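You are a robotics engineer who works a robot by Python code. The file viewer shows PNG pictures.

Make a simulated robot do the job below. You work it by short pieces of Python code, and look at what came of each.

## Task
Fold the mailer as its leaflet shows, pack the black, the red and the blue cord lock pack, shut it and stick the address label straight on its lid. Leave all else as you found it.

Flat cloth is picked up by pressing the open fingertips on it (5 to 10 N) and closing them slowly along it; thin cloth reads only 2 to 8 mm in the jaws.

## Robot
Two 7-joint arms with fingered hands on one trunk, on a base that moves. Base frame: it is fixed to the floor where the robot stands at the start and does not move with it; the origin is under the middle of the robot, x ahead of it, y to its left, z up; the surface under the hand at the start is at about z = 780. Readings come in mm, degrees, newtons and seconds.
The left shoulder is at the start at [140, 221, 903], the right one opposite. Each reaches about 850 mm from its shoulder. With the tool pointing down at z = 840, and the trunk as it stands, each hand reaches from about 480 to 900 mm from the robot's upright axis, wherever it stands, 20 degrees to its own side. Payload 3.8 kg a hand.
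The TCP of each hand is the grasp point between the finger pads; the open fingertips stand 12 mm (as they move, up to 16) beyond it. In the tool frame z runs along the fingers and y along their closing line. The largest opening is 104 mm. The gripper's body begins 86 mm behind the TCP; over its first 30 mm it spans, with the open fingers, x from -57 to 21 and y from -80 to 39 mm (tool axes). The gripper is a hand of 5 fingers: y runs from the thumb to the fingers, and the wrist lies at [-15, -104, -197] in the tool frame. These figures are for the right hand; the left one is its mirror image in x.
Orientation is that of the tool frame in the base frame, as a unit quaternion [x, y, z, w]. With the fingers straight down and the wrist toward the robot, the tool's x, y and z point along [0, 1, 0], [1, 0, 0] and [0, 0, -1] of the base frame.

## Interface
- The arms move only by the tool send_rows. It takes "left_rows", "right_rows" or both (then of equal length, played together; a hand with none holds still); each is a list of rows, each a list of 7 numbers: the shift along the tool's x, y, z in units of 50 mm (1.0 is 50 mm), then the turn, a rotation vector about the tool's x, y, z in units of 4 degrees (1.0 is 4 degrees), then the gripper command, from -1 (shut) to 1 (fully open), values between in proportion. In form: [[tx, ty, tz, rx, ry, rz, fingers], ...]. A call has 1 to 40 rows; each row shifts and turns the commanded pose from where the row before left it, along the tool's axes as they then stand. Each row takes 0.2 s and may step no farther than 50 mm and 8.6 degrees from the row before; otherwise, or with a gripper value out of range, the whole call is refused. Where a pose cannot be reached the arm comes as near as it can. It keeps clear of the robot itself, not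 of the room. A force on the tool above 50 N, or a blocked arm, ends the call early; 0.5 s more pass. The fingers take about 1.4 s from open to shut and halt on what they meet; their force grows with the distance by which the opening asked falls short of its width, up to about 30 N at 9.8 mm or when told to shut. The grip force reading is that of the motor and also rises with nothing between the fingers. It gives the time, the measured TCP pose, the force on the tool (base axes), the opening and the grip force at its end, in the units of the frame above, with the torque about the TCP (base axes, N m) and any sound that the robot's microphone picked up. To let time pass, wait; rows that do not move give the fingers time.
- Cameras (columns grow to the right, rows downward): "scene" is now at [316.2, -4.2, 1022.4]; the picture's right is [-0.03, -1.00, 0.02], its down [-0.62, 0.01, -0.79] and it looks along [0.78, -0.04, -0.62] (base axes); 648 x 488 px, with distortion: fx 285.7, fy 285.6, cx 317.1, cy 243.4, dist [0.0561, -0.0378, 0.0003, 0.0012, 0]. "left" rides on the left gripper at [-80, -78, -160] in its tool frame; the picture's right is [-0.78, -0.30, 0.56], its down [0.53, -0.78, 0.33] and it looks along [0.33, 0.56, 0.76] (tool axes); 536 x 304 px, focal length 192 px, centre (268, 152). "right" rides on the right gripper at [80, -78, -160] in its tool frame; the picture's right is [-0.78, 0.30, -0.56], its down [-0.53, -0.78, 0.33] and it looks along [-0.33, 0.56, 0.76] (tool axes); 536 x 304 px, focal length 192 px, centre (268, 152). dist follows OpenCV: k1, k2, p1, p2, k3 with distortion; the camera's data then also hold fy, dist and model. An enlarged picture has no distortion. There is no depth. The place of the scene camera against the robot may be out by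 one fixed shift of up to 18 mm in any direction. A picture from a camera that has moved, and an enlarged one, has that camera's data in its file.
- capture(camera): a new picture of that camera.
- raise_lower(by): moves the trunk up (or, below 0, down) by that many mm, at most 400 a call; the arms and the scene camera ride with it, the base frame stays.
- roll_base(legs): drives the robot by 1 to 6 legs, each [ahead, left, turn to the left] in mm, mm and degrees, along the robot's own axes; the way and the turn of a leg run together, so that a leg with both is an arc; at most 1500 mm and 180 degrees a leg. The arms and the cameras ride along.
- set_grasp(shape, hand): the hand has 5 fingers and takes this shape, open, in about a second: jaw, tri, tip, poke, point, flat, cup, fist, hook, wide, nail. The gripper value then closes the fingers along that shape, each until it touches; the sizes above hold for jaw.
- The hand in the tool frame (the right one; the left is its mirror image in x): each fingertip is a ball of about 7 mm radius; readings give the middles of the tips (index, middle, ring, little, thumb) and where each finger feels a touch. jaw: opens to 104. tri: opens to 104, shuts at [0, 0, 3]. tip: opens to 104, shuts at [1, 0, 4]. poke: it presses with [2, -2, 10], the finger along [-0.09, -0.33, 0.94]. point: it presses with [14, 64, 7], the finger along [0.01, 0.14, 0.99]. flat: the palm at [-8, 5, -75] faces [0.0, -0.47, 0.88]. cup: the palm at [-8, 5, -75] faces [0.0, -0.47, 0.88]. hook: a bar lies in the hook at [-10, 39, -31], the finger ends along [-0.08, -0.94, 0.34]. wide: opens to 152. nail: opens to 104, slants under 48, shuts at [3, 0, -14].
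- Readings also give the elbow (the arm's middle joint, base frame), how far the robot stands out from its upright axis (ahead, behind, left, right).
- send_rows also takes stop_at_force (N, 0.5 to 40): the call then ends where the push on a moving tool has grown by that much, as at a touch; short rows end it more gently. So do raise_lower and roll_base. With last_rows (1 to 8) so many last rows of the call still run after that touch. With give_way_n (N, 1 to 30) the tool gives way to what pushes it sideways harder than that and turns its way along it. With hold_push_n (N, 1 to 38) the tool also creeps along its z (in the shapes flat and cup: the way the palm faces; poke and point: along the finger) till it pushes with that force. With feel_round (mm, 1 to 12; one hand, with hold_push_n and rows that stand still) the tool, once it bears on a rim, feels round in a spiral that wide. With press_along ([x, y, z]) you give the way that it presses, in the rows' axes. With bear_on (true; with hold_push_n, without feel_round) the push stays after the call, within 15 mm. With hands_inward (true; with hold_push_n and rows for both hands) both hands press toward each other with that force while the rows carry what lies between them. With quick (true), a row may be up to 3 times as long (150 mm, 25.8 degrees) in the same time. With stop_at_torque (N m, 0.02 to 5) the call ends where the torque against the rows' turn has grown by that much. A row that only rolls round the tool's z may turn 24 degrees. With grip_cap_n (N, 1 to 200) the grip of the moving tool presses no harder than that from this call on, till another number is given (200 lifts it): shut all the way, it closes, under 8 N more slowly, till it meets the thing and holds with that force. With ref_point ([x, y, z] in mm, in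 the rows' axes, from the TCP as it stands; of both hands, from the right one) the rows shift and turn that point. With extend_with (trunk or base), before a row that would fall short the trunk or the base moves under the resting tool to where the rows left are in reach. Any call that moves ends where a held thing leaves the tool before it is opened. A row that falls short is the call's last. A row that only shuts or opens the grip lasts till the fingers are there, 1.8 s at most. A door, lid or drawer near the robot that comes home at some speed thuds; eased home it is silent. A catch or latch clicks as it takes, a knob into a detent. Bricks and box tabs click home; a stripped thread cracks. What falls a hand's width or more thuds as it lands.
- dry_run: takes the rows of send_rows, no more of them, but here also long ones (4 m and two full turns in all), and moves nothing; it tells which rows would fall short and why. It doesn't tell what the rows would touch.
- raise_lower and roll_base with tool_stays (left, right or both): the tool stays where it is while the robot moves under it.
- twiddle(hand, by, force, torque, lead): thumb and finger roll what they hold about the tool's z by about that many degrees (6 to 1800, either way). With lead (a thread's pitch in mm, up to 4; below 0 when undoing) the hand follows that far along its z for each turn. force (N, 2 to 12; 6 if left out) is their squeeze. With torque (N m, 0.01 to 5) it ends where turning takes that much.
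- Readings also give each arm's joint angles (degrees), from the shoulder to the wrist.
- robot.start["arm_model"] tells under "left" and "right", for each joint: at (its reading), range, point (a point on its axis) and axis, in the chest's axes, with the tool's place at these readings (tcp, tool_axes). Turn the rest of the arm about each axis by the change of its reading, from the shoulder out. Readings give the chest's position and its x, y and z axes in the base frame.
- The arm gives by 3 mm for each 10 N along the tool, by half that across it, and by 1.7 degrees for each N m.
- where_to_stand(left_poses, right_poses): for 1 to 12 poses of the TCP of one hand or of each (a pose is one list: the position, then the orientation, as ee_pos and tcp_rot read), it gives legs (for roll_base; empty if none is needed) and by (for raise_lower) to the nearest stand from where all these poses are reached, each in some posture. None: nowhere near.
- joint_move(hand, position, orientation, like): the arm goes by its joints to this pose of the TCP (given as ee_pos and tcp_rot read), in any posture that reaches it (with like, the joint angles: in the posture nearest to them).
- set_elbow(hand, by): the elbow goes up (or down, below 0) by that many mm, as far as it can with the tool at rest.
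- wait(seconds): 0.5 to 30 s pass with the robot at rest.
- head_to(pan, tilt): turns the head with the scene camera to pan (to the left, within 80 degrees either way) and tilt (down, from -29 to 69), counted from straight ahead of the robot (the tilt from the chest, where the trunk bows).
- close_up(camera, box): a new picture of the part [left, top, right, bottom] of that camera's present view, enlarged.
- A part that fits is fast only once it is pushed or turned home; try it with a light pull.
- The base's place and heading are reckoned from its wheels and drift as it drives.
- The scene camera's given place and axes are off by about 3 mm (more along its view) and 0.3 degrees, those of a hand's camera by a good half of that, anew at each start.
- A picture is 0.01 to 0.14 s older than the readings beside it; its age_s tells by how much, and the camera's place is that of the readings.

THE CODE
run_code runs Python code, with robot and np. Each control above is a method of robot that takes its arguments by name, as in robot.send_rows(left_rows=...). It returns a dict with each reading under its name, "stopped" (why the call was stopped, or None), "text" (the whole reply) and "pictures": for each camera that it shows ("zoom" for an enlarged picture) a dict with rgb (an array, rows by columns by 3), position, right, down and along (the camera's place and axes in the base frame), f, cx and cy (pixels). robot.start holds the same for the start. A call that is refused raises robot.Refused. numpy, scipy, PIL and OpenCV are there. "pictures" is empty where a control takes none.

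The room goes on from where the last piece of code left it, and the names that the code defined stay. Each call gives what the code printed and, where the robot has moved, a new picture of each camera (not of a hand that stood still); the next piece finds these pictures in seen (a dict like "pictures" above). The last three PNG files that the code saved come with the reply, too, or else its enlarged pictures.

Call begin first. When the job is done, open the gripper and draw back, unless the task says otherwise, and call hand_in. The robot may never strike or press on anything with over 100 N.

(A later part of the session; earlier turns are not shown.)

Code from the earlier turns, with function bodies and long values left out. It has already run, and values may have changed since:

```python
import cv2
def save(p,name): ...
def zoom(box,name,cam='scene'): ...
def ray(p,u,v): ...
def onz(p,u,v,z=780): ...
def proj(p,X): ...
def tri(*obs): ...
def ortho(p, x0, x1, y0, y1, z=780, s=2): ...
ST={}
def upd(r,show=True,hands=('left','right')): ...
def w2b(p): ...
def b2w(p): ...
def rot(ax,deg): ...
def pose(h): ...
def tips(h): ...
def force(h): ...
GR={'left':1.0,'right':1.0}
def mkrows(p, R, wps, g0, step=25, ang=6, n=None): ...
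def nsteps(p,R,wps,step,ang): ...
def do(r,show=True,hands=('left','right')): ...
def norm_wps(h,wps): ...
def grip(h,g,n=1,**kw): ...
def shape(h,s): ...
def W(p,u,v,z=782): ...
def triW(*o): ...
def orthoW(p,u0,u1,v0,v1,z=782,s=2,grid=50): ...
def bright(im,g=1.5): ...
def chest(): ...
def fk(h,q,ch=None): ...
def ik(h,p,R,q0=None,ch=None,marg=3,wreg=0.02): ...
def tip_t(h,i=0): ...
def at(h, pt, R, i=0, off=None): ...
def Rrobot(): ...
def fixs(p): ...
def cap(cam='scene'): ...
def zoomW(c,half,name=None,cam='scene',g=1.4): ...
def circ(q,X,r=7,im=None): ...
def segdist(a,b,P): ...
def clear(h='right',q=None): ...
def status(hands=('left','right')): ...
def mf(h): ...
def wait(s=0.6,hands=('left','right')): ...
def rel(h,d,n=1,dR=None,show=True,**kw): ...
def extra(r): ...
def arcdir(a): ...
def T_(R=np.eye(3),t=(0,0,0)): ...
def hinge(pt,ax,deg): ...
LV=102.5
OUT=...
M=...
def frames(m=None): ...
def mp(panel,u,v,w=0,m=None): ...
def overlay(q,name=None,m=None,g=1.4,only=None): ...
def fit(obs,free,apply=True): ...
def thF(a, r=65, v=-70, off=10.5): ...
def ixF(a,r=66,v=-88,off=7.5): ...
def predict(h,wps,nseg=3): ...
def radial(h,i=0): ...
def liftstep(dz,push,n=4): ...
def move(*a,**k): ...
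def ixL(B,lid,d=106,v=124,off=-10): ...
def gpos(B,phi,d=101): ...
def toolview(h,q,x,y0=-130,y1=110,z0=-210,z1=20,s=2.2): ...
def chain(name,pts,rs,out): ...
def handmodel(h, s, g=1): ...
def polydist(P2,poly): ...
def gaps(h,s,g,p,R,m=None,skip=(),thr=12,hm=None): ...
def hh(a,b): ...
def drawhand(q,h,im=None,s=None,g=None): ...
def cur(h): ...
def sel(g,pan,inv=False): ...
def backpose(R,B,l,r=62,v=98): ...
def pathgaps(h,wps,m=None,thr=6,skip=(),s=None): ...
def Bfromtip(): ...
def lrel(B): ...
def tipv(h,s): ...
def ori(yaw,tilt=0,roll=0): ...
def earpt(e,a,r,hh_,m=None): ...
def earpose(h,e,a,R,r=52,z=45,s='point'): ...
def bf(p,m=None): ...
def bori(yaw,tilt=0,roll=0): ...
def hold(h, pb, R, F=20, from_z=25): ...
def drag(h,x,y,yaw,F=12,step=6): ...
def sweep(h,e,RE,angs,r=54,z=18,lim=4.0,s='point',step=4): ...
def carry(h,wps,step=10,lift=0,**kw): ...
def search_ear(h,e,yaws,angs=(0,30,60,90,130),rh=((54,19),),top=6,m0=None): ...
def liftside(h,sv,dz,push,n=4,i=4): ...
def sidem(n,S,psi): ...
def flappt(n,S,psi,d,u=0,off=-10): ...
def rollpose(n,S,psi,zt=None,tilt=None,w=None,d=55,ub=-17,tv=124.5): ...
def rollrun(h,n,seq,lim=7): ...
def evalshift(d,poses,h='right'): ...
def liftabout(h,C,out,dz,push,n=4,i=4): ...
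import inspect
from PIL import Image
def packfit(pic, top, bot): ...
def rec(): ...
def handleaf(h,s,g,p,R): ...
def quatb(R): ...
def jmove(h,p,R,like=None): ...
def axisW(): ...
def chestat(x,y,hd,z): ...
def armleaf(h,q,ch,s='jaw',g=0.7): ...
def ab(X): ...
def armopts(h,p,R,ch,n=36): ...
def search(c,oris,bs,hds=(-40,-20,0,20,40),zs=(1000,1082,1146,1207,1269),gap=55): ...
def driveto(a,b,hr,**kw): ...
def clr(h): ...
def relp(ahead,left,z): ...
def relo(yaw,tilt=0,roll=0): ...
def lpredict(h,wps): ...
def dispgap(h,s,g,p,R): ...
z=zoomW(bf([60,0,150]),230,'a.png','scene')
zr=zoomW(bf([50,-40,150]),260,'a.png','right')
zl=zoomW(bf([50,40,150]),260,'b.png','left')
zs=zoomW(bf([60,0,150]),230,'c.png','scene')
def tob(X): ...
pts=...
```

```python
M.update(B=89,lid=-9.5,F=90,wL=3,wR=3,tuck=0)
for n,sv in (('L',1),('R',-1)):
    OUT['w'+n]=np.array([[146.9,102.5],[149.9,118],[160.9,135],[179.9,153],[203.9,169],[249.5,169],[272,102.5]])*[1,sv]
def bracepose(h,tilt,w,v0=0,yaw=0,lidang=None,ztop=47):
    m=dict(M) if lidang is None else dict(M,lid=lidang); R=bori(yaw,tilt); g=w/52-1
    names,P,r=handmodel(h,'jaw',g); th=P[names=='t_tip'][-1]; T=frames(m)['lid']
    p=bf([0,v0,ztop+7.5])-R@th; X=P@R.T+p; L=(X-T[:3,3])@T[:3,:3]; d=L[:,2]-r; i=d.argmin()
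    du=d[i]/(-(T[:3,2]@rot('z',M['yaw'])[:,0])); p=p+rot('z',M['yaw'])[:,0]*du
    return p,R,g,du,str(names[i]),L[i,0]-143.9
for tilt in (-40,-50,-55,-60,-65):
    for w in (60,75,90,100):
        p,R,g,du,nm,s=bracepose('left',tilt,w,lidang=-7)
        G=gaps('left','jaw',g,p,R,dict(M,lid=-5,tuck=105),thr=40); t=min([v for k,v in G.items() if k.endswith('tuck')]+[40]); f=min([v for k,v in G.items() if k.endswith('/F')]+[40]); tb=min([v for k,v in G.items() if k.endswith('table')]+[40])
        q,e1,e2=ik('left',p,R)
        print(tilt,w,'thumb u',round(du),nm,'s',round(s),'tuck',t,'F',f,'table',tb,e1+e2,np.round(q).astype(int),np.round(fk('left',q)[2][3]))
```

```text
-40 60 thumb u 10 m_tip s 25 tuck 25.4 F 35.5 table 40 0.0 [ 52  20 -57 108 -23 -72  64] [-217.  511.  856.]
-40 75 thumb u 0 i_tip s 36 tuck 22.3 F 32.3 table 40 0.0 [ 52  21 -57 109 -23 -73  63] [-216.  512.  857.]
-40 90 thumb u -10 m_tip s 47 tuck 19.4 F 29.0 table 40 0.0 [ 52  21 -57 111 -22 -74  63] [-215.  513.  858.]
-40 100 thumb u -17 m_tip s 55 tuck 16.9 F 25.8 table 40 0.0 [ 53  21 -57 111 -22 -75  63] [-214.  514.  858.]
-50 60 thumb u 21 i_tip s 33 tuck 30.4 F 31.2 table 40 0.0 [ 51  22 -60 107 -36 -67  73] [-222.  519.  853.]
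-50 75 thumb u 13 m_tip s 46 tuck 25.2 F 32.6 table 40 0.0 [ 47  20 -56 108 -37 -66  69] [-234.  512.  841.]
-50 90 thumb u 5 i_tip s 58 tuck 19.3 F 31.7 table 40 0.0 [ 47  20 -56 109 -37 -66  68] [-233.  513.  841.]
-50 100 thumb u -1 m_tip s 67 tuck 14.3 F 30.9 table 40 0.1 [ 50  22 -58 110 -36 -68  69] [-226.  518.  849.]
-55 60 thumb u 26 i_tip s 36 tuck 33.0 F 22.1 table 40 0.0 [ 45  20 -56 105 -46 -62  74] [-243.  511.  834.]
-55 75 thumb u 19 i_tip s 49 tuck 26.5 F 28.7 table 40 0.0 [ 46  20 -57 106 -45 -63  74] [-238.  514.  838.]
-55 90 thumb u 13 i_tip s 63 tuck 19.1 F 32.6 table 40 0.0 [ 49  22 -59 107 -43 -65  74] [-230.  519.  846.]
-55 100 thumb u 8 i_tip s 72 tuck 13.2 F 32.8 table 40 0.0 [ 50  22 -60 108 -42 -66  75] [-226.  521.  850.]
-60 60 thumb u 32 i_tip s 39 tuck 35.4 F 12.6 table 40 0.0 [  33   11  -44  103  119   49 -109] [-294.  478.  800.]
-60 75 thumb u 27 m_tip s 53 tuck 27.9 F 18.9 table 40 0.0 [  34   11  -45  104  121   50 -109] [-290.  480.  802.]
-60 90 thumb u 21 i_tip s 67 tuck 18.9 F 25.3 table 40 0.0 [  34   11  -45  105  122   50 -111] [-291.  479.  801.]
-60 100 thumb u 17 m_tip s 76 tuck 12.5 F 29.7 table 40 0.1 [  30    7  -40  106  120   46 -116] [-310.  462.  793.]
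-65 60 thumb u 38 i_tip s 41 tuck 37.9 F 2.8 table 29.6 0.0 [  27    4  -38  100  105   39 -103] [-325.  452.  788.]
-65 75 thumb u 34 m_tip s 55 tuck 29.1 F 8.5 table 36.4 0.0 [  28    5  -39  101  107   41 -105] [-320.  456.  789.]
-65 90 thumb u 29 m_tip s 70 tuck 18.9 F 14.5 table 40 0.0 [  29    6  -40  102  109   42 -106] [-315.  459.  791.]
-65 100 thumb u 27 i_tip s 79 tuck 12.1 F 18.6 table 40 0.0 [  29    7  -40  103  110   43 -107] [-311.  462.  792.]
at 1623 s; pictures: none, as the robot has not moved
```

```python
def wingpose(n,th,s=85,d=52,yaw=65,tilt=-15,lid=None,off=-9.6):
    sv=1 if n=='L' else -1; h='left' if n=='L' else 'right'
    m=dict(M,**{'w'+n:th}); 
    if lid is not None: m['lid']=lid
    R=bori(-sv*yaw,tilt); return mp('w'+n,143.9+s,sv*(LV+d),off,m)-R@tipv(h,'point'),R,m
for yaw,tilt in ((65,-15),(75,-10),(80,-20)):
  print(yaw,tilt); q=None
  for th in (-10,0,30,60,97):
    p,R,m=wingpose('L',th,yaw=yaw,tilt=tilt,lid=-6); q,e1,e2=ik('left',p,R,q)
    print(' ',th,np.round(tob(p+R@tipv('left','point'))),gaps('left','point',1,p,R,m,thr=10),e1+e2,np.round(q).astype(int))
pH,RH,gH,du,nm,s=bracepose('right',-50,82,lidang=-8); print(du,nm,s,np.round(tob(pH)))
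wr=[(bf([-110,-120,190]),bori(10,-35),gH),(pH+rot('z',M['yaw'])@[-25,0,45],RH,gH),(pH+rot('z',M['yaw'])@[-6,0,8],RH,gH)]
print(pathgaps('right',wr,thr=12),predict('right',wr)); move(right=wr,step=20,dry=True)
```

```text
65 -15
  -10 [100. 152. 156.] {'i/wL': -8.5, 'i_tip/wL': 0.0} 0.0 [ 81  39 -42  61  99 -77 -54]
  0 [ 91. 155. 157.] {'i/wL': -7.5, 'i_tip/wL': -0.0} 0.0 [ 80  41 -41  64 100 -77 -53]
  30 [ 64. 152. 161.] {'i/wL': -1.5, 'i_tip/wL': 0.0} 0.0 [ 76  46 -40  74 101 -75 -48]
  60 [ 41. 137. 163.] {'i/wL': 1.0, 'i_tip/wL': 0.0} 0.0 [ 73  49 -40  83 101 -73 -43]
  97 [ 29. 106. 165.] {'i/wL': 2.5, 'i_tip/wL': -0.0} 0.0 [ 72  49 -41  89  99 -71 -38]
75 -10
  -10 [100. 152. 156.] {'i/wL': -6.6, 'i_tip/wL': 0.0} 0.0 [ 92  29 -45  40  97 -89 -68]
  0 [ 91. 155. 157.] {'i/wL': -5.1, 'i_tip/wL': -0.0} 0.0 [ 90  32 -45  45  98 -89 -65]
  30 [ 64. 152. 161.] {'i/wL': -0.7, 'i_tip/wL': 0.0} 0.0 [ 85  38 -43  59 100 -87 -59]
  60 [ 41. 137. 163.] {'i/wL': 1.0, 'i_tip/wL': 0.0} 0.0 [ 81  42 -42  69 101 -85 -53]
  97 [ 29. 106. 165.] {'i/wL': 1.9, 'i_tip/wL': -0.0} 0.0 [ 80  42 -43  76 100 -83 -48]
80 -20
  -10 [100. 152. 156.] {'i/wL': -7.4, 'i_tip/wL': 0.0} 0.2 [ 96  22 -41  19 101 -93 -84]
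  0 [ 91. 155. 157.] {'i/wL': -5.1, 'i_tip/wL': -0.0} 0.0 [ 91  27 -40  31 102 -92 -79]
  30 [ 64. 152. 161.] {'i/wL': 0.3, 'i_tip/wL': 0.0} 0.0 [ 82  34 -37  50 105 -90 -70]
  60 [ 41. 137. 163.] {'i/wL': 2.0, 'i_tip/wL': 0.0} 0.0 [ 77  38 -36  62 106 -87 -64]
  97 [ 29. 106. 165.] {'i/wL': 3.1, 'i_tip/wL': -0.0} 0.0 [ 74  39 -36  70 106 -83 -59]
9.861500536698207 i_tip 51.220664440999144 [39.  0. 94.]
{'i_tip/lid': 8.7, 'm_tip/lid': 8.7} (163, 28.8, array([ 31.9,   3.7, -40.7, 108.3, -46. , -55. ,  51.1]))
right hand would fall short: row 7, 8, 9 (row 7: joint 4 at its end (1 is at the shoulder); short by 5.0 mm and 2.0 degrees; another posture of the arm reaches the last pose; with extend_with the robot looks for a place from which the rows are in reach)
right fingertips at the last pose, as now bent (base frame): [[530.0, 632.0, 914.0], [537.0, 616.0, 914.0], [541.0, 599.0, 917.0], [538.0, 582.0, 927.0], [478.0, 603.0, 846.0]]
at 1623 s; pictures: scene
```

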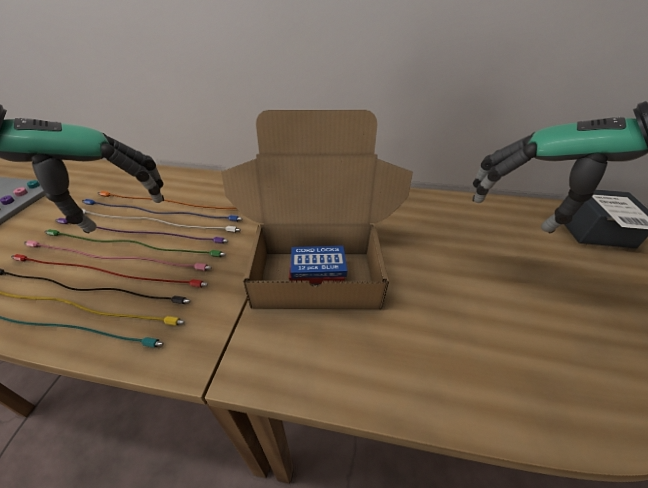

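```python
Rz=rot('z',M['yaw'])
wr=[(bf([-25,-130,190]),bori(25,-30),gH),(pH+Rz@[-22,-20,50],bori(5,-47),gH),(pH+Rz@[-8,0,10],RH,gH)]
print(pathgaps('right',wr,thr=12),predict('right',wr)); move(right=wr,step=20,dry=True)
```

```text
{'i_tip/lid': 11.1, 'm_tip/lid': 11.1} (154, 0, array([ 36.6,   8.8, -45.5, 108.8, -43.5, -59.8,  56. ]))
every row is in reach
right fingertips at the last pose, as now bent (base frame): [[528.0, 631.0, 916.0], [535.0, 615.0, 916.0], [539.0, 599.0, 919.0], [536.0, 581.0, 929.0], [476.0, 602.0, 847.0]]
at 1623 s; pictures: scene
```

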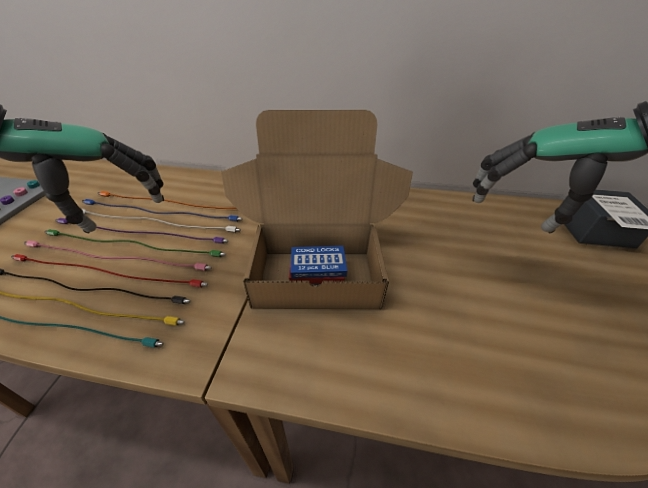

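```python
def elb(h): 
    e=b2w(ST[h+'_elbow']); return ab(e)
move(right=wr[:2],step=20,stop_at_force=5,grip_cap_n=200,show=False); print(elb('right'))
move(right=wr[2:],step=10,stop_at_force=4,show=False); print(elb('right'))
move(right=[(pH+Rz@[-1,0,5],RH,gH)],step=3,stop_at_force=3,show=False)
QUIET={'left'}
r=move(right=[(pH+Rz@[-1,0,-8],RH,gH)],step=1.5,stop_at_force=3); print(elb('right'),ST['right_joint angles'])
zl=zoomW(bf([20,0,90]),200,'a.png','left')
```

```text
(-303, -158, 823)
(-309, -140, 817)
STOPPED: stopped in row 4 (right hand): the force on the tool changed by as much as was asked; the commanded pose now lies on the row's line, as far along as the tool go
  touch right t W[ 70.6 177.4 829.5]
  right jaw p [ 95.  168.7 877.3] F [ 1.  -0.4  2.6] w 80.3 gf 0.1 idx [129.2 169.  911.4] th [ 66.3 172.6 838.5] clr 257
(-311, -139, 815) [40.2, 11.9, -48.7, 107.5, -41.7, -61.8, 60.5]
at 1639 s; pictures: scene, right, a.png
```

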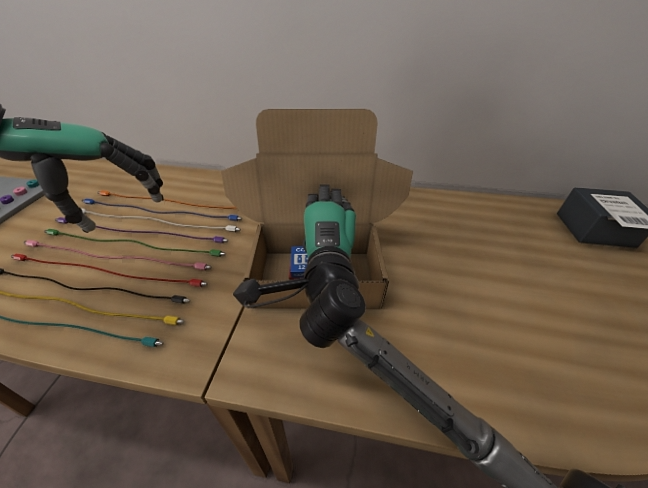

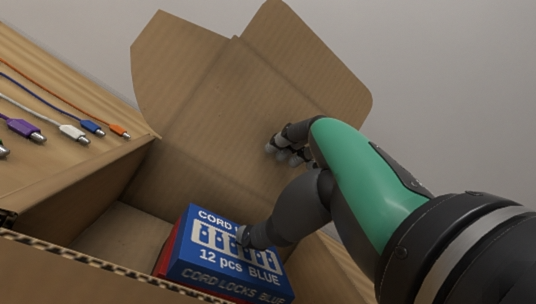

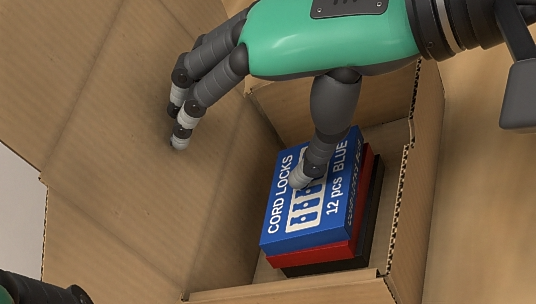

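```python
rel('right',[-4,0,10],2,show=False)
do(robot.set_elbow(hand='right',by=90),False); print(elb('right'),ST['right_joint angles'],clr('right'))
move(right=[(pH+Rz@[-1,0,5],RH,gH)],step=3,stop_at_force=3,show=False)
r=move(right=[(pH+Rz@[-1,0,-8],RH,gH)],step=1.5,stop_at_force=3,show=False)
rel('right',[0,0,0],6,hold_push_n=15,bear_on=True,press=[0,0,-1]); print(elb('right'),np.round([tob(t) for t in tips('right')],1))
shape('left','point')
zl=zoomW(bf([20,0,90]),200,'a.png','left')
```

```text
(-225, -188, 906) [66.9, 25.7, -75.2, 108.9, -27.2, -77.4, 81.9] {'hand': 502, 'part': 'wrist_tip', 'upper': 188, 'fore': 208, 'elbow': (-225, -188, 907)}
STOPPED: stopped in row 5 (right hand): the force on the tool changed by as much as was asked; the commanded pose now lies on the row's line, as far along as the tool go
  touch right t W[ 69.7 177.7 832.4]
  touch right t W[ 74.2 176.5 831.6]
  right jaw p [ 95.5 168.8 877. ] F [ 0.  -0.1 16. ] w 82.6 gf 0.1 idx [129.7 169.2 911.1] th [ 70.8 172.6 840.9] clr 195
(-224, -185, 904) [[ 70.5   5.6 129.1]
 [ 71.1 -11.2 128.5]
 [ 68.  -28.9 131.5]
 [ 57.4 -41.9 140. ]
 [ 11.8   0.2  58.9]]
  touch right t W[ 73.5 177.3 831.4]
at 1648 s; pictures: scene, right, left, a.png
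```

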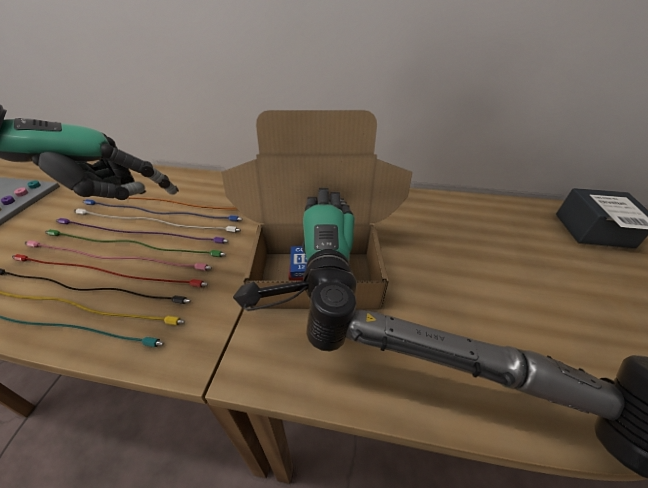

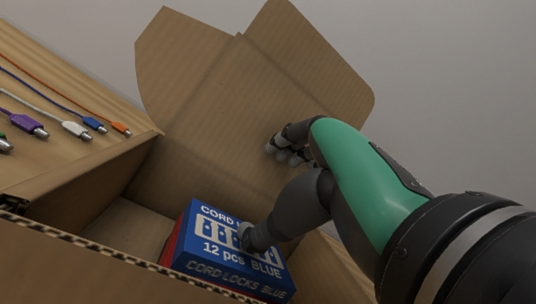

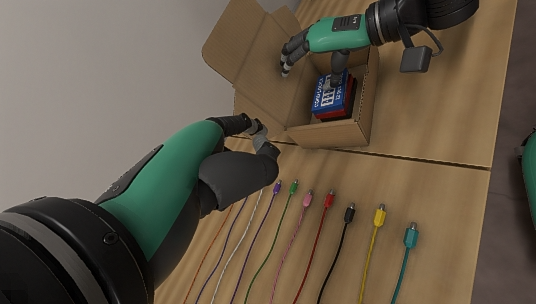

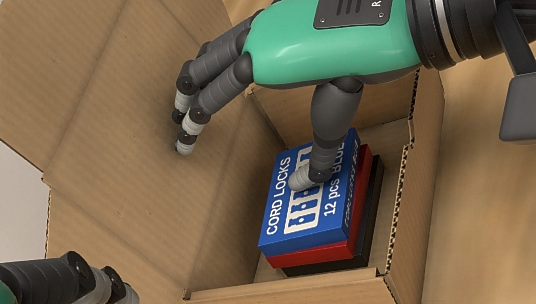

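```python
pA,RA,_=wingpose('L',-18,d=105,yaw=70,tilt=-12); pB,_,_=wingpose('L',-22,d=55,yaw=70,tilt=-12)
wl=[(pA,RA,1),(pB,RA,1)]
print(pathgaps('left',wl,thr=10)); 
arc=[(wingpose('L',th,yaw=70,tilt=-12,lid=-6)[0],RA,1) for th in (-5,10,25,40,55,70,85,97)]
move(left=wl+arc,step=15,dry=True)
move(left=wl,step=12,stop_at_force=3)
QUIET=set()
for w_ in arc[:5]:
    r=move(left=[w_],step=4,stop_at_force=6,show=False); do(robot.wait(seconds=0.5),False); print('FL',np.round(mf('left'),1),'FR',np.round(mf('right'),1))
    if r.get('stopped'): break
zr=zoomW(bf([50,100,150]),170,'a.png','right')
```

```text
{}
every row is in reach
left fingertips at the last pose, as now bent (base frame): [[460.0, 707.0, 949.0], [420.0, 785.0, 982.0], [429.0, 797.0, 990.0], [436.0, 807.0, 990.0], [430.0, 732.0, 966.0]]
  touch right t W[ 75.2 177.1 829.3]
  left point p [198.3 365.9 919.2] F [-0.3 -0.4 -0.3] w 95.9 gf 0.1 idx [197.1 301.8 933.1] th [185.6 338.8 951.8] 
  touch left i W[165.7 325.7 960.8]
  touch right i W[138.9 172.4 904.5] t W[ 74.7 177.6 829.9]
  touch left i W[165.4 325.5 960.9]
  touch right i W[138.1 173.  903.1] t W[ 73.8 177.9 829.2]
FL [ 0.5 -0.6 -0.2] FR [-1.2 -0.9 14. ]
  touch left i W[154.3 325.6 963.9]
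  touch right i W[138.4 171.  905.8] t W[ 74.4 176.9 830.9]
  touch left i W[154.3 324.2 965.1]
  touch right i W[138.9 172.9 905.2] t W[ 75.  177.1 831.2]
FL [ 1.2  0.1 -0. ] FR [-3.1 -0.8 14.4]
  touch left i W[141.8 322.9 963.6]
  touch right i W[138.6 172.3 906.6] t W[ 74.1 176.6 830.6]
  touch left i W[141.8 321.9 964.2]
  touch right i W[138.6 171.5 906.3] t W[ 74.  176.7 830.8]
FL [ 2.4 -0.5 -0.4] FR [-3.9 -0.8 14.6]
  touch left i W[126.6 318.1 957.3]
  touch right i W[139.7 172.7 906.2] t W[ 73.5 177.  830.6]
  touch left i W[130.1 310.5 946.5]
  touch right i W[138.6 172.1 907. ] t W[ 74.8 176.9 829.9]
FL [1.6 0.4 0.1] FR [-2.9 -1.3 15.1]
  touch left i W[121.  299.9 947.1]
  touch right i W[139.7 171.8 906. ] t W[ 73.9 176.9 830. ]
  touch left i W[121.6 300.2 948.4]
  touch right t W[ 73.8 176.6 830.3]
FL [ 1.   1.  -0.7] FR [-1.9 -1.  14.7]
at 1667 s; pictures: scene, left, a.png
```

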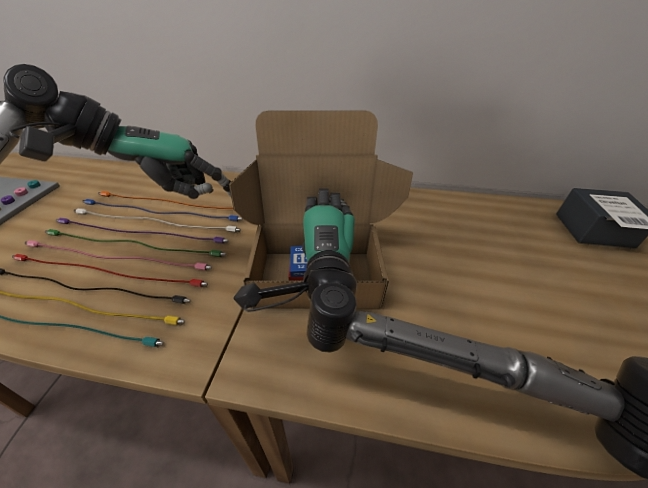

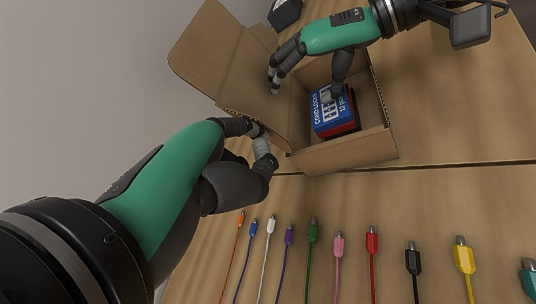

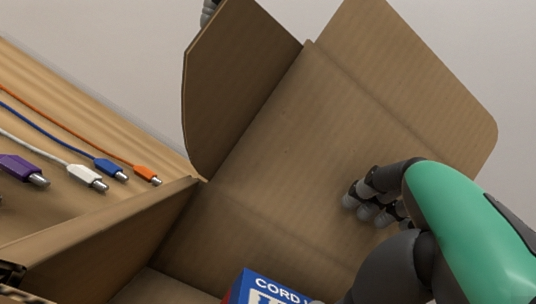

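```python
QUIET={'left','right'}
for th in (70,82,92):
    r=move(left=[(wingpose('L',th,yaw=70,tilt=-12,lid=-8)[0],RA,1)],step=4,stop_at_force=6,show=False); do(robot.wait(seconds=1),False); print(th,'FL',np.round(mf('left'),1),'FR',np.round(mf('right'),1))
    if r.get('stopped'): break
zs=zoomW(bf([60,60,150]),170,'a.png','scene'); overlay(zs,'a.png',m=dict(M,wL=92,lid=-8)) if 'm' in inspect.signature(overlay).parameters else None
move(left=[(wingpose('L',65,d=58,yaw=70,tilt=-12,lid=-8)[0],RA,1),(wingpose('L',35,d=75,yaw=70,tilt=-12,lid=-8)[0],RA,1)],step=8,stop_at_force=5)
zr=zoomW(bf([50,100,150]),170,'b.png','right'); zs2=zoomW(bf([60,60,150]),170,'c.png','scene')
```

```text
70 FL [0.8 1.3 0.1] FR [-1.5 -0.9 14.9]
82 FL [0.7 1.3 0.4] FR [-1.5 -0.7 14.8]
92 FL [0.2 0.9 0.3] FR [-0.8 -0.7 15. ]
  left point p [134.5 399.8 932.9] F [-0.3 -0.6 -0.5] w 96.1 gf 0.1 idx [132.5 337.3 945.9] th [121.7 372.7 965.5]
at 1676 s; pictures: scene, left, a.png, b.png, c.png
```

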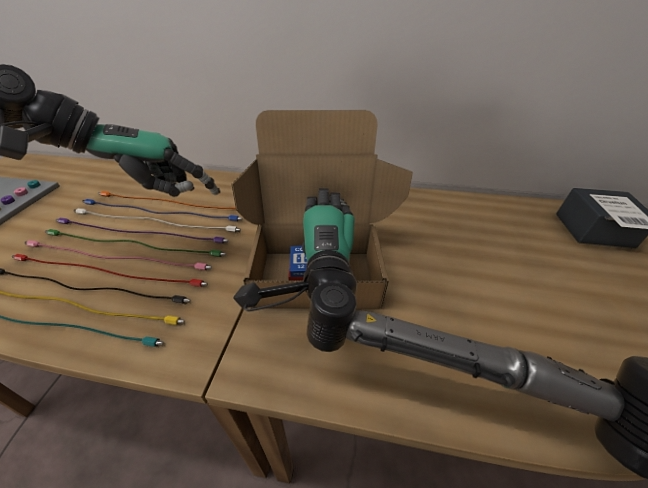

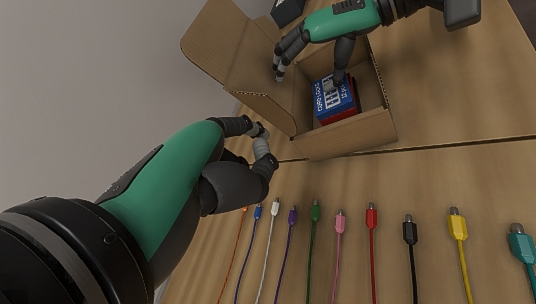

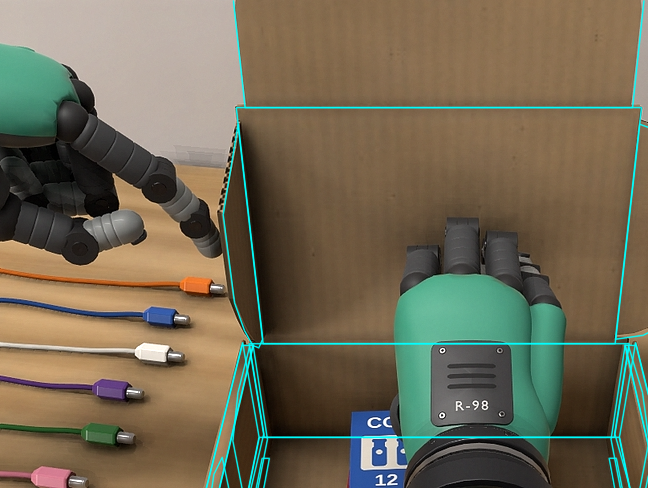

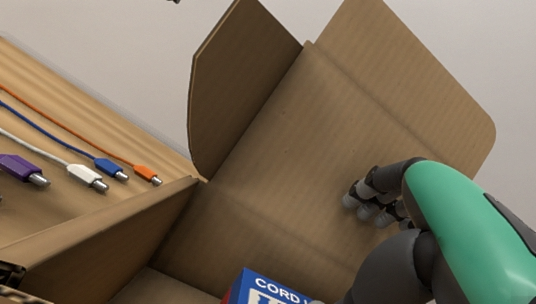

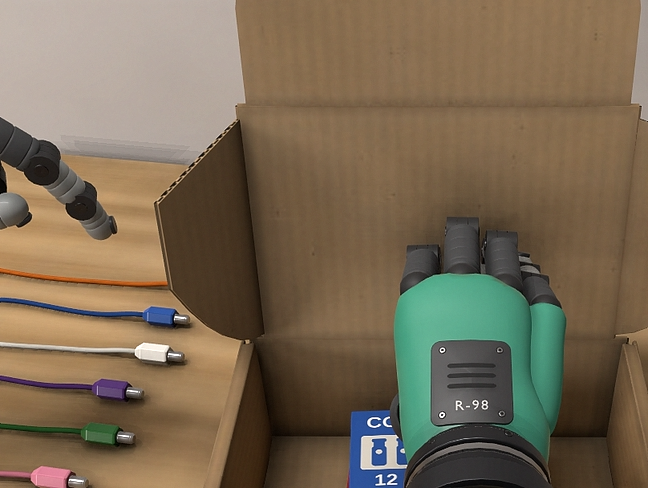

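```python
fit([(zs2,'wL',(249.5,169),(160,202)),(zs2,'wL',(203.9,169),(171,289)),(zs2,'lid',(280.4,102.5),(237,104)),(zs2,'lid',(280.4,-102.5),(641,104))],['wL','lid'])
rel('right',[0,0,4],2,show=False); rel('right',[-4,0,8],2,show=False)
wr2=[(pH+Rz@[-22,-20,50],bori(5,-47),gH),(bf([-25,-130,190]),bori(25,-30),gH),(bf([0,-290,180]),bori(60,-12),gH)]
print(pathgaps('right',wr2,thr=10))
move(right=wr2,step=20,stop_at_force=5); print(elb('right'))
rel('left',[-40,30,20],4,show=False); shape('left','jaw'); grip('left',gH,2); shape('right','point')
pH2,RH,gH,du,nm,s=bracepose('left',-50,82,lidang=-8.5)
wl=[(bf([-45,150,200]),bori(-25,-30),gH),(pH2+Rz@[-26,20,55],bori(-5,-47),gH),(pH2+Rz@[-8,0,10],RH,gH)]
print(pathgaps('left',wl,thr=12),predict('left',wl)); move(left=wl,step=20,dry=True); print(elb('left'))
```

```text
{'wL': 63.4, 'lid': -10.0} err [0.7 0.8 0.2 0.9]
{}
  right jaw p [  17.9 -112.7  958.1] F [ 0.4 -0.6  0.5] w 79.5 gf 0.0 idx [ 43.  -71.6 964.4] th [ -11.6 -150.   945.7] clr 98
(-282, -357, 1042)
  left jaw p [ 94.7 430.3 953.3] F [-0.6  0.1 -0.4] w 84.0 gf 0.0 idx [ 98.5 383.2 959.8] th [ 85.  477.  940.4] 
{'i_tip/lid': 11.1, 'm_tip/lid': 11.1} (999, 0, array([ 46.7,  19.8, -55.3, 110.5, -36.8, -67. ,  66.4]))
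every row is in reach
left fingertips at the last pose, as now bent (base frame): [[534.0, 620.0, 920.0], [527.0, 635.0, 920.0], [518.0, 650.0, 923.0], [501.0, 659.0, 931.0], [474.0, 600.0, 846.0]]
(-407, 561, 997)
at 1697 s; pictures: scene, right, left
```

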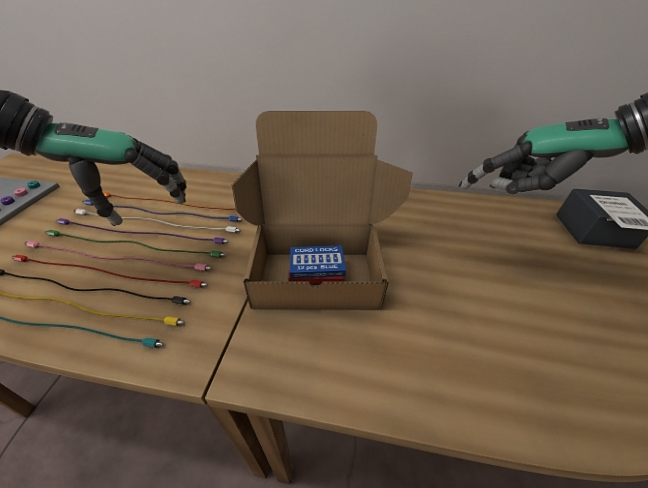

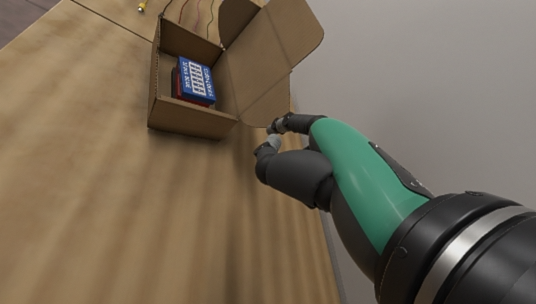

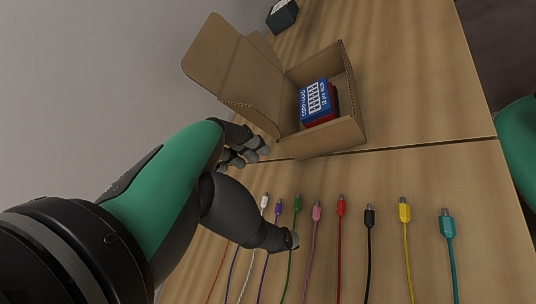

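```python
move(left=wl[:1],step=20,stop_at_force=5,grip_cap_n=200,show=False); print(elb('left'))
move(left=wl[1:2],step=15,stop_at_force=5,show=False); print(elb('left'))
e=elb('left')
if e[2]<915: do(robot.set_elbow(hand='left',by=float(925-e[2])),False); print(elb('left'))
move(left=wl[2:],step=10,stop_at_force=4,show=False); print(elb('left'))
move(left=[(pH2+Rz@[-1,0,5],RH,gH)],step=3,stop_at_force=3,show=False)
QUIET={'right'}
r=move(left=[(pH2+Rz@[-1,0,-8],RH,gH)],step=1.5,stop_at_force=3,show=False)
rel('left',[0,0,0],6,hold_push_n=15,bear_on=True,press=[0,0,-1]); print(elb('left'),np.round([tob(t) for t in tips('left')],1))
pA,RA,_=wingpose('R',-18,d=105,yaw=70,tilt=-12); pB,_,_=wingpose('R',-22,d=55,yaw=70,tilt=-12)
wr=[(pA,RA,1),(pB,RA,1)]; arc=[(wingpose('R',th,yaw=70,tilt=-12,lid=-7)[0],RA,1) for th in (-5,10,25,40,55,70,82,92)]
print(pathgaps('right',wr,thr=10),predict('right',wr+arc)); move(right=wr+arc,step=15,dry=True)
```

```text
(-484, 593, 996)
(-371, 460, 870)
(-351, 491, 925)
(-344, 456, 900)
STOPPED: stopped in row 5 (left hand): the force on the tool changed by as much as was asked; the commanded pose now lies on the row's line, as far along as the tool got
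  touch left t W[ 71.  168.5 830.9]
  touch left t W[ 72.1 165.7 830.3]
  left jaw p [ 95.2 167.2 875.5] F [-1.4  1.3 15.4] w 83.2 gf 0.1 idx [126.9 156.7 909.6] th [ 70.4 170.7 839.1] 
(-341, 455, 895) [[ 69.6  -7.2 127.6]
 [ 70.7   9.3 128.1]
 [ 67.8  26.9 131.1]
 [ 56.1  41.7 138.3]
 [ 11.7  -1.6  57.1]]
{'t_tip/wR': 10.0} (97, 0.1, array([ 89.3,  50. , -62.4,  81.4, 111.4, -68.2, -44.7]))
every row is in reach
right fingertips at the last pose, as now bent (base frame): [[546.0, 513.0, 946.0], [575.0, 434.0, 989.0], [590.0, 431.0, 992.0], [602.0, 431.0, 996.0], [544.0, 476.0, 966.0]]
at 1717 s; pictures: scene, left
```

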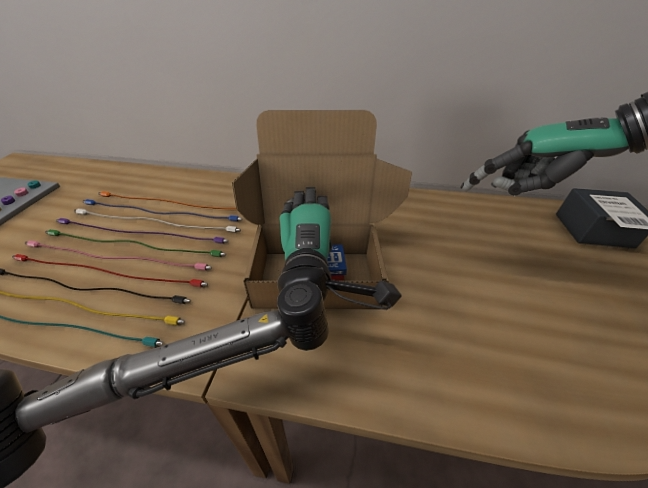

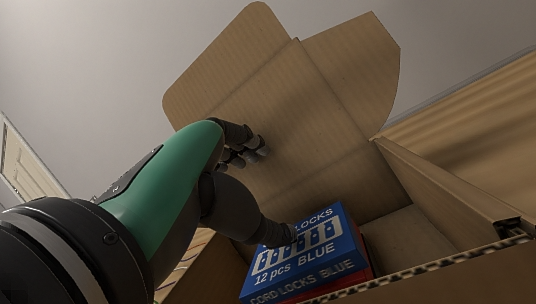

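```python
QUIET={'left','right'}
move(right=wr,step=12,stop_at_force=3); print(clr('right'))
for w_ in arc:
    r=move(right=[w_],step=4,stop_at_force=6,show=False); do(robot.wait(seconds=0.5),False); print('FL',np.round(mf('left'),1),'FR',np.round(mf('right'),1))
    if r.get('stopped'): break
zs=zoomW(bf([60,-60,150]),170,'a.png','scene'); overlay(zs,'a.png',m=dict(M,wR=92,lid=-8))
move(right=[(wingpose('R',65,d=58,yaw=70,tilt=-12,lid=-8)[0],RA,1),(wingpose('R',35,d=75,yaw=70,tilt=-12,lid=-8)[0],RA,1)],step=8,stop_at_force=5)
zs2=zoomW(bf([60,-60,150]),170,'c.png','scene')
```

```text
right point p [136.8 -51.8 919.5] F [-0.2  0.5  0. ] w 0.0 gf 0.1 idx [154.6   8.7 932.3] th [133.2 -21.  952.6] clr 165
{'hand': 239, 'part': 'wrist_tip', 'upper': 180, 'fore': 175, 'elbow': (-185, -214, 1042)}
FL [-0.6  0.2 13.7] FR [0.5 0.4 0.1]
FL [-2.7  0.2 15. ] FR [1.1 0.1 0.3]
FL [-2.8  0.5 15.2] FR [ 2.  -0.4  0.2]
FL [-2.3  0.8 14.7] FR [ 1.1 -1.  -0.9]
FL [-2.  -0.1 15.9] FR [ 1.7 -1.2  0.4]
FL [-1.9  0.5 14.2] FR [ 0.3 -1.5  0.1]
FL [-0.6 -0.2 14.7] FR [ 0.7 -1.6 -0.4]
FL [-0.7 -0.2 14.8] FR [ 0.2 -1.6 -0.2]
  right point p [ 66.2 -62.1 932.5] F [0.  0.  0.5] w 96.1 gf 0.0 idx [ 82.2  -2.  945.4] th [ 62.3 -31.3 965.6] clr 123
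at 1743 s; pictures: scene, right, left, a.png, c.png
```

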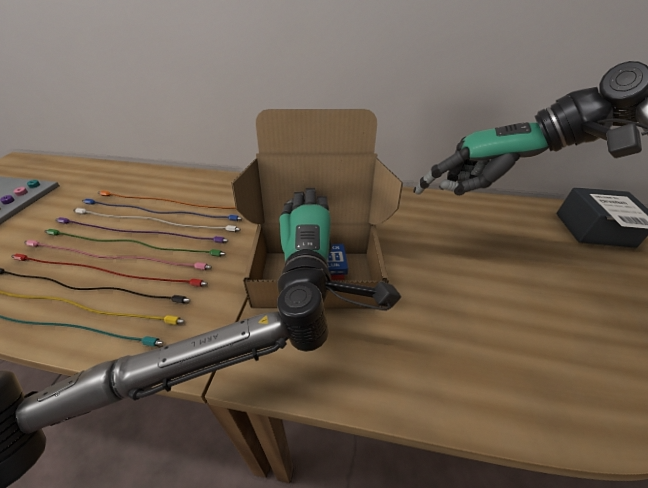

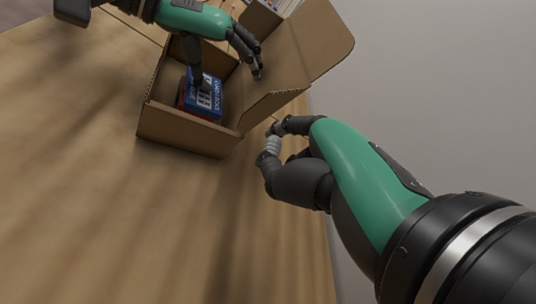

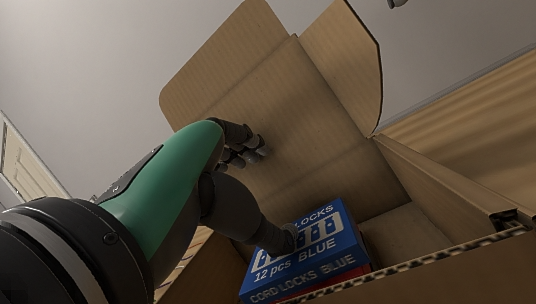

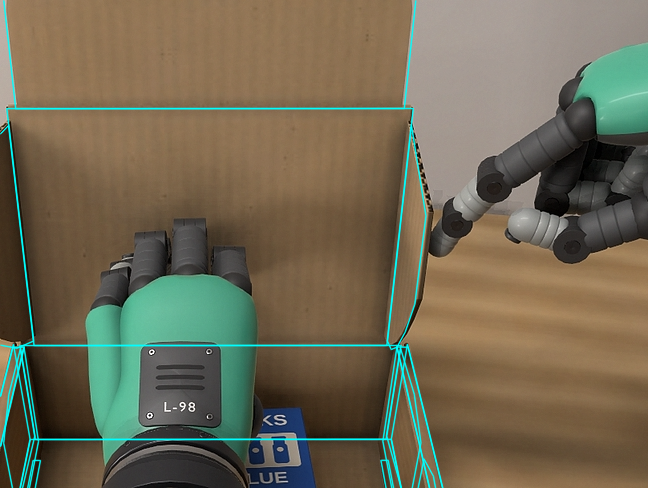

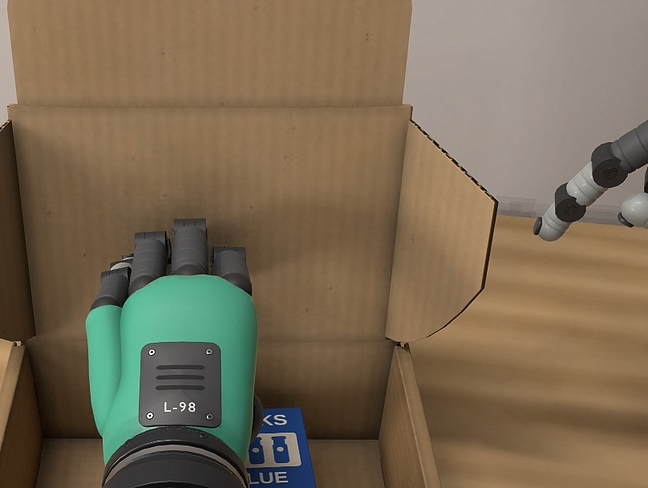

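```python
fit([(zs2,'wR',(249.5,-169),(495,201)),(zs2,'wR',(203.9,-169),(483,288)),(zs2,'lid',(280.4,102.5),(8,105)),(zs2,'lid',(280.4,-102.5),(412,106))],['wR','lid'])
def tuckpose(th,d=54,v=-72,yaw=75,tilt=-10,lid=-5,off=-9.6):
    m=dict(M,tuck=th,lid=lid); R=bori(yaw,tilt); return mp('tuck',280.4+d,v,off,m)-R@tipv('right','point'),R,m
q=None
for th in (-15,0,20,40,60,80,103):
    p,R,m=tuckpose(th,lid=-10 if th<=0 else -4); q,e1,e2=ik('right',p,R,q)
    print(th,np.round(tob(p+R@tipv('right','point'))),gaps('right','point',1,p,R,m,thr=10),hh(('right','point',1,p,R),cur('left')),e1+e2,np.round(q).astype(int),gaps('left','jaw',GR['left'],*pose('left'),m,thr=25,skip=('i_tip','m_tip','r_tip','i','m','r','l_tip')))
print({k:v for k,v in gaps('left','jaw',GR['left'],*pose('left'),m,thr=40).items() if 'tuck' in k})
```

```text
{'wR': 60.1, 'lid': -10.4} err [0.5 0.7 0.4 0.6]
-15 [129. -72. 253.] {'i/tuck': -8.1, 'i_tip/tuck': -0.0, 't_tip/tuck': 9.7} (136, 'i_tip', 'i') 5.6 [113   9 -61  11 107 -87 -69] {'l/lid': 22.2}
0 [117. -72. 259.] {'i/tuck': -5.0, 'i_tip/tuck': 0.0, 't_tip/tuck': 9.3} (134, 'i_tip', 'i') 0.0 [113  11 -61  14 107 -89 -67] {'l/lid': 22.2}
20 [ 78. -72. 265.] {'i/tuck': 0.9, 'i_tip/tuck': -0.0} (123, 'i_tip', 'i') 0.0 [105  28 -60  50 108 -85 -50] {'l/lid': 15.5}
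40 [ 60. -72. 260.] {'i/tuck': 3.2, 'i_tip/tuck': -0.0} (113, 'i_tip', 'i') 0.0 [103  33 -60  60 109 -83 -46] {'l/lid': 15.5}
60 [ 44. -72. 249.] {'i/tuck': 5.0, 'i_tip/tuck': -0.0} (100, 'i_tip', 'i') 0.0 [100  37 -59  67 109 -81 -43] {'l/lid': 15.5}
80 [ 33. -72. 233.] {'i/tuck': 6.1, 'i_tip/tuck': -0.0} (85, 'i_tip', 'i') 0.0 [ 98  39 -59  72 109 -79 -42] {'l/lid': 15.5}
103 [ 28. -72. 212.] {'i/tuck': 6.4, 'i_tip/tuck': 0.0} (69, 'i_tip', 'i') 0.0 [ 95  41 -60  76 109 -77 -42] {'l/lid': 15.5}
{'i/tuck': 32.6, 'l/tuck': 29.6, 'm/tuck': 27.7, 'palm/tuck': 35.5, 'r/tuck': 29.4}
at 1743 s; pictures: none, as the robot has not moved
```

```python
rel('left',[0,0,0],5,hold_push_n=22,bear_on=True,press=[0,0,-1]); print(np.round([tob(t) for t in tips('left')],1))
K=dict(yaw=68,tilt=-12)
pA,RA,_=tuckpose(-14,v=-165,lid=-10,**K); pB,_,_=tuckpose(-14,lid=-10,**K)
p,R=pose('right'); wr=[(p+Rz@[0,-25,70],RA,1),(pA,RA,1),(pB,RA,1)]
arc=[(tuckpose(th,lid=l,**K)[0],RA,1) for th,l in ((0,-8),(15,-6),(30,-4),(45,-4),(60,-5),(75,-6),(90,-7),(103,-8))]
print(pathgaps('right',wr,thr=10),predict('right',wr+arc)); r=move(right=wr+arc,step=15,dry=True)
```

```text
left jaw p [ 95.3 168.3 870.5] F [-1.4 -0.1 20.3] w 79.1 gf 0.0 idx [128.7 157.6 904.8] th [ 69.9 169.6 838.4] 
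[[ 71.2  -6.  122.8]
 [ 70.8  10.5 123. ]
 [ 67.9  28.1 125.9]
 [ 56.2  42.9 133.1]
 [ 11.3  -2.8  56.4]]
{'i/tuck': 2.9, 't_tip/tuck': 3.3} (122, 0, array([ 94.8,  45. , -61.8,  81.3, 107.5, -69.7, -35.1]))
every row is in reach
right fingertips at the last pose, as now bent (base frame): [[535.0, 549.0, 996.0], [561.0, 470.0, 1039.0], [576.0, 467.0, 1042.0], [588.0, 466.0, 1046.0], [532.0, 513.0, 1016.0]]
at 1745 s; pictures: scene
```

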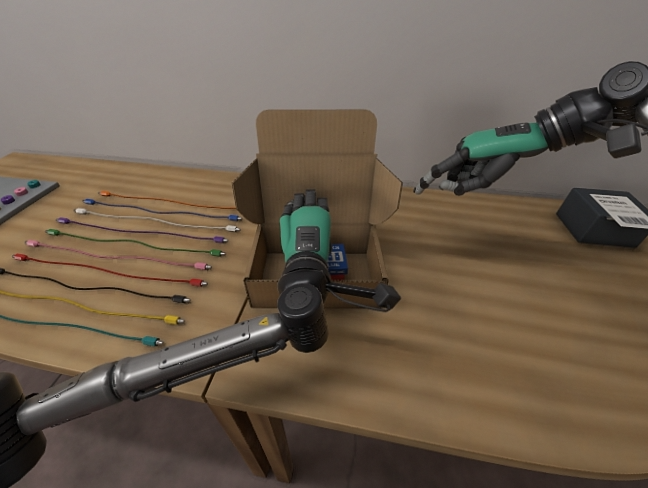

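```python
move(right=wr,step=12,stop_at_force=3); print(clr('right'))
for w_ in arc[:5]:
    r=move(right=[w_],step=4,stop_at_force=7,show=False); do(robot.wait(seconds=0.5),False); print('FL',np.round(mf('left'),1),'FR',np.round(mf('right'),1))
    if r.get('stopped'): break
zr=zoomW(bf([60,-30,190]),170,'b.png','right'); overlay(zr,'b.png',m=dict(M,tuck=60,lid=-5))
zs=zoomW(bf([60,0,160]),220,'a.png','scene'); overlay(zs,'a.png',m=dict(M,tuck=60,lid=-5))
```

```text
right point p [ 156.2   24.1 1023.3] F [ 0.2  0.9 -0.7] w 96.1 gf 0.1 idx [ 173.9   83.7 1036. ] th [ 153.5   55.  1056.4] clr 231
{'hand': 331, 'part': 'wrist_tip', 'upper': 228, 'fore': 241, 'elbow': (-174, -164, 1097)}
FL [-1.4  0.  21.2] FR [ 0.8 -0.2 -0.3]
FL [-3.9  1.3 21. ] FR [ 1.7 -0.9 -0.2]
FL [-9.5  3.3 20.2] FR [ 3.7 -0.6  1.1]
FL [-9.8  2.5 20.2] FR [ 2.7 -1.7  3.1]
FL [-10.4   2.4  21. ] FR [ 2.7 -0.8  5.5]
at 1766 s; pictures: scene, right, left, b.png, a.png
```

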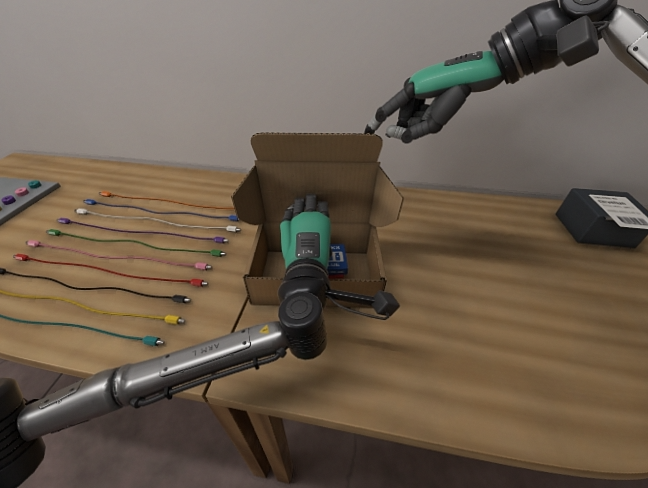

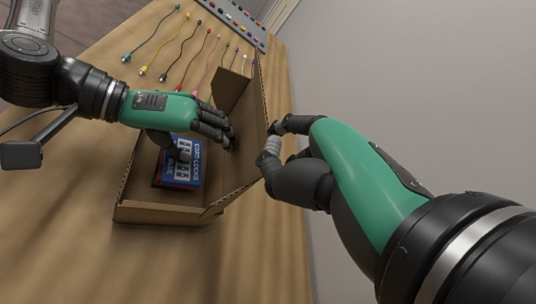

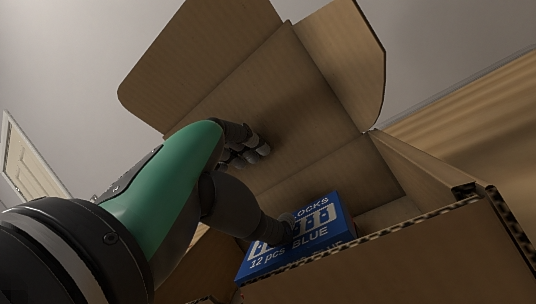

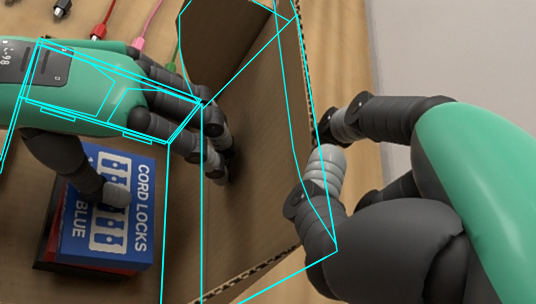

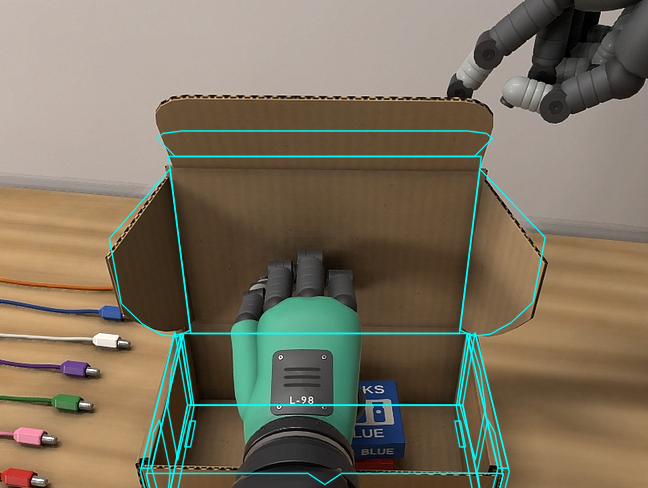

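```python
zs=zoomW(bf([40,0,130]),250,'a.png','scene'); zl=zoomW(bf([50,-30,170]),230,'b.png','left'); Pr=cap('right'); Image.fromarray(cv2.resize(np.asarray(Pr['rgb']),None,fx=2,fy=2,interpolation=cv2.INTER_CUBIC)).save('c.png')
print(np.round([tob(t) for t in tips('left')],1),np.round(tob(tips('right')[0]),1))
```

```text
[[ 65.1  -8.1 117.3]
 [ 65.9   8.7 117.6]
 [ 63.   26.4 120.4]
 [ 51.2  41.2 127.3]
 [ 12.6  -5.4  54.3]] [ 45.9 -70.1 251. ]
at 1766 s; pictures: a.png, b.png, c.png
```

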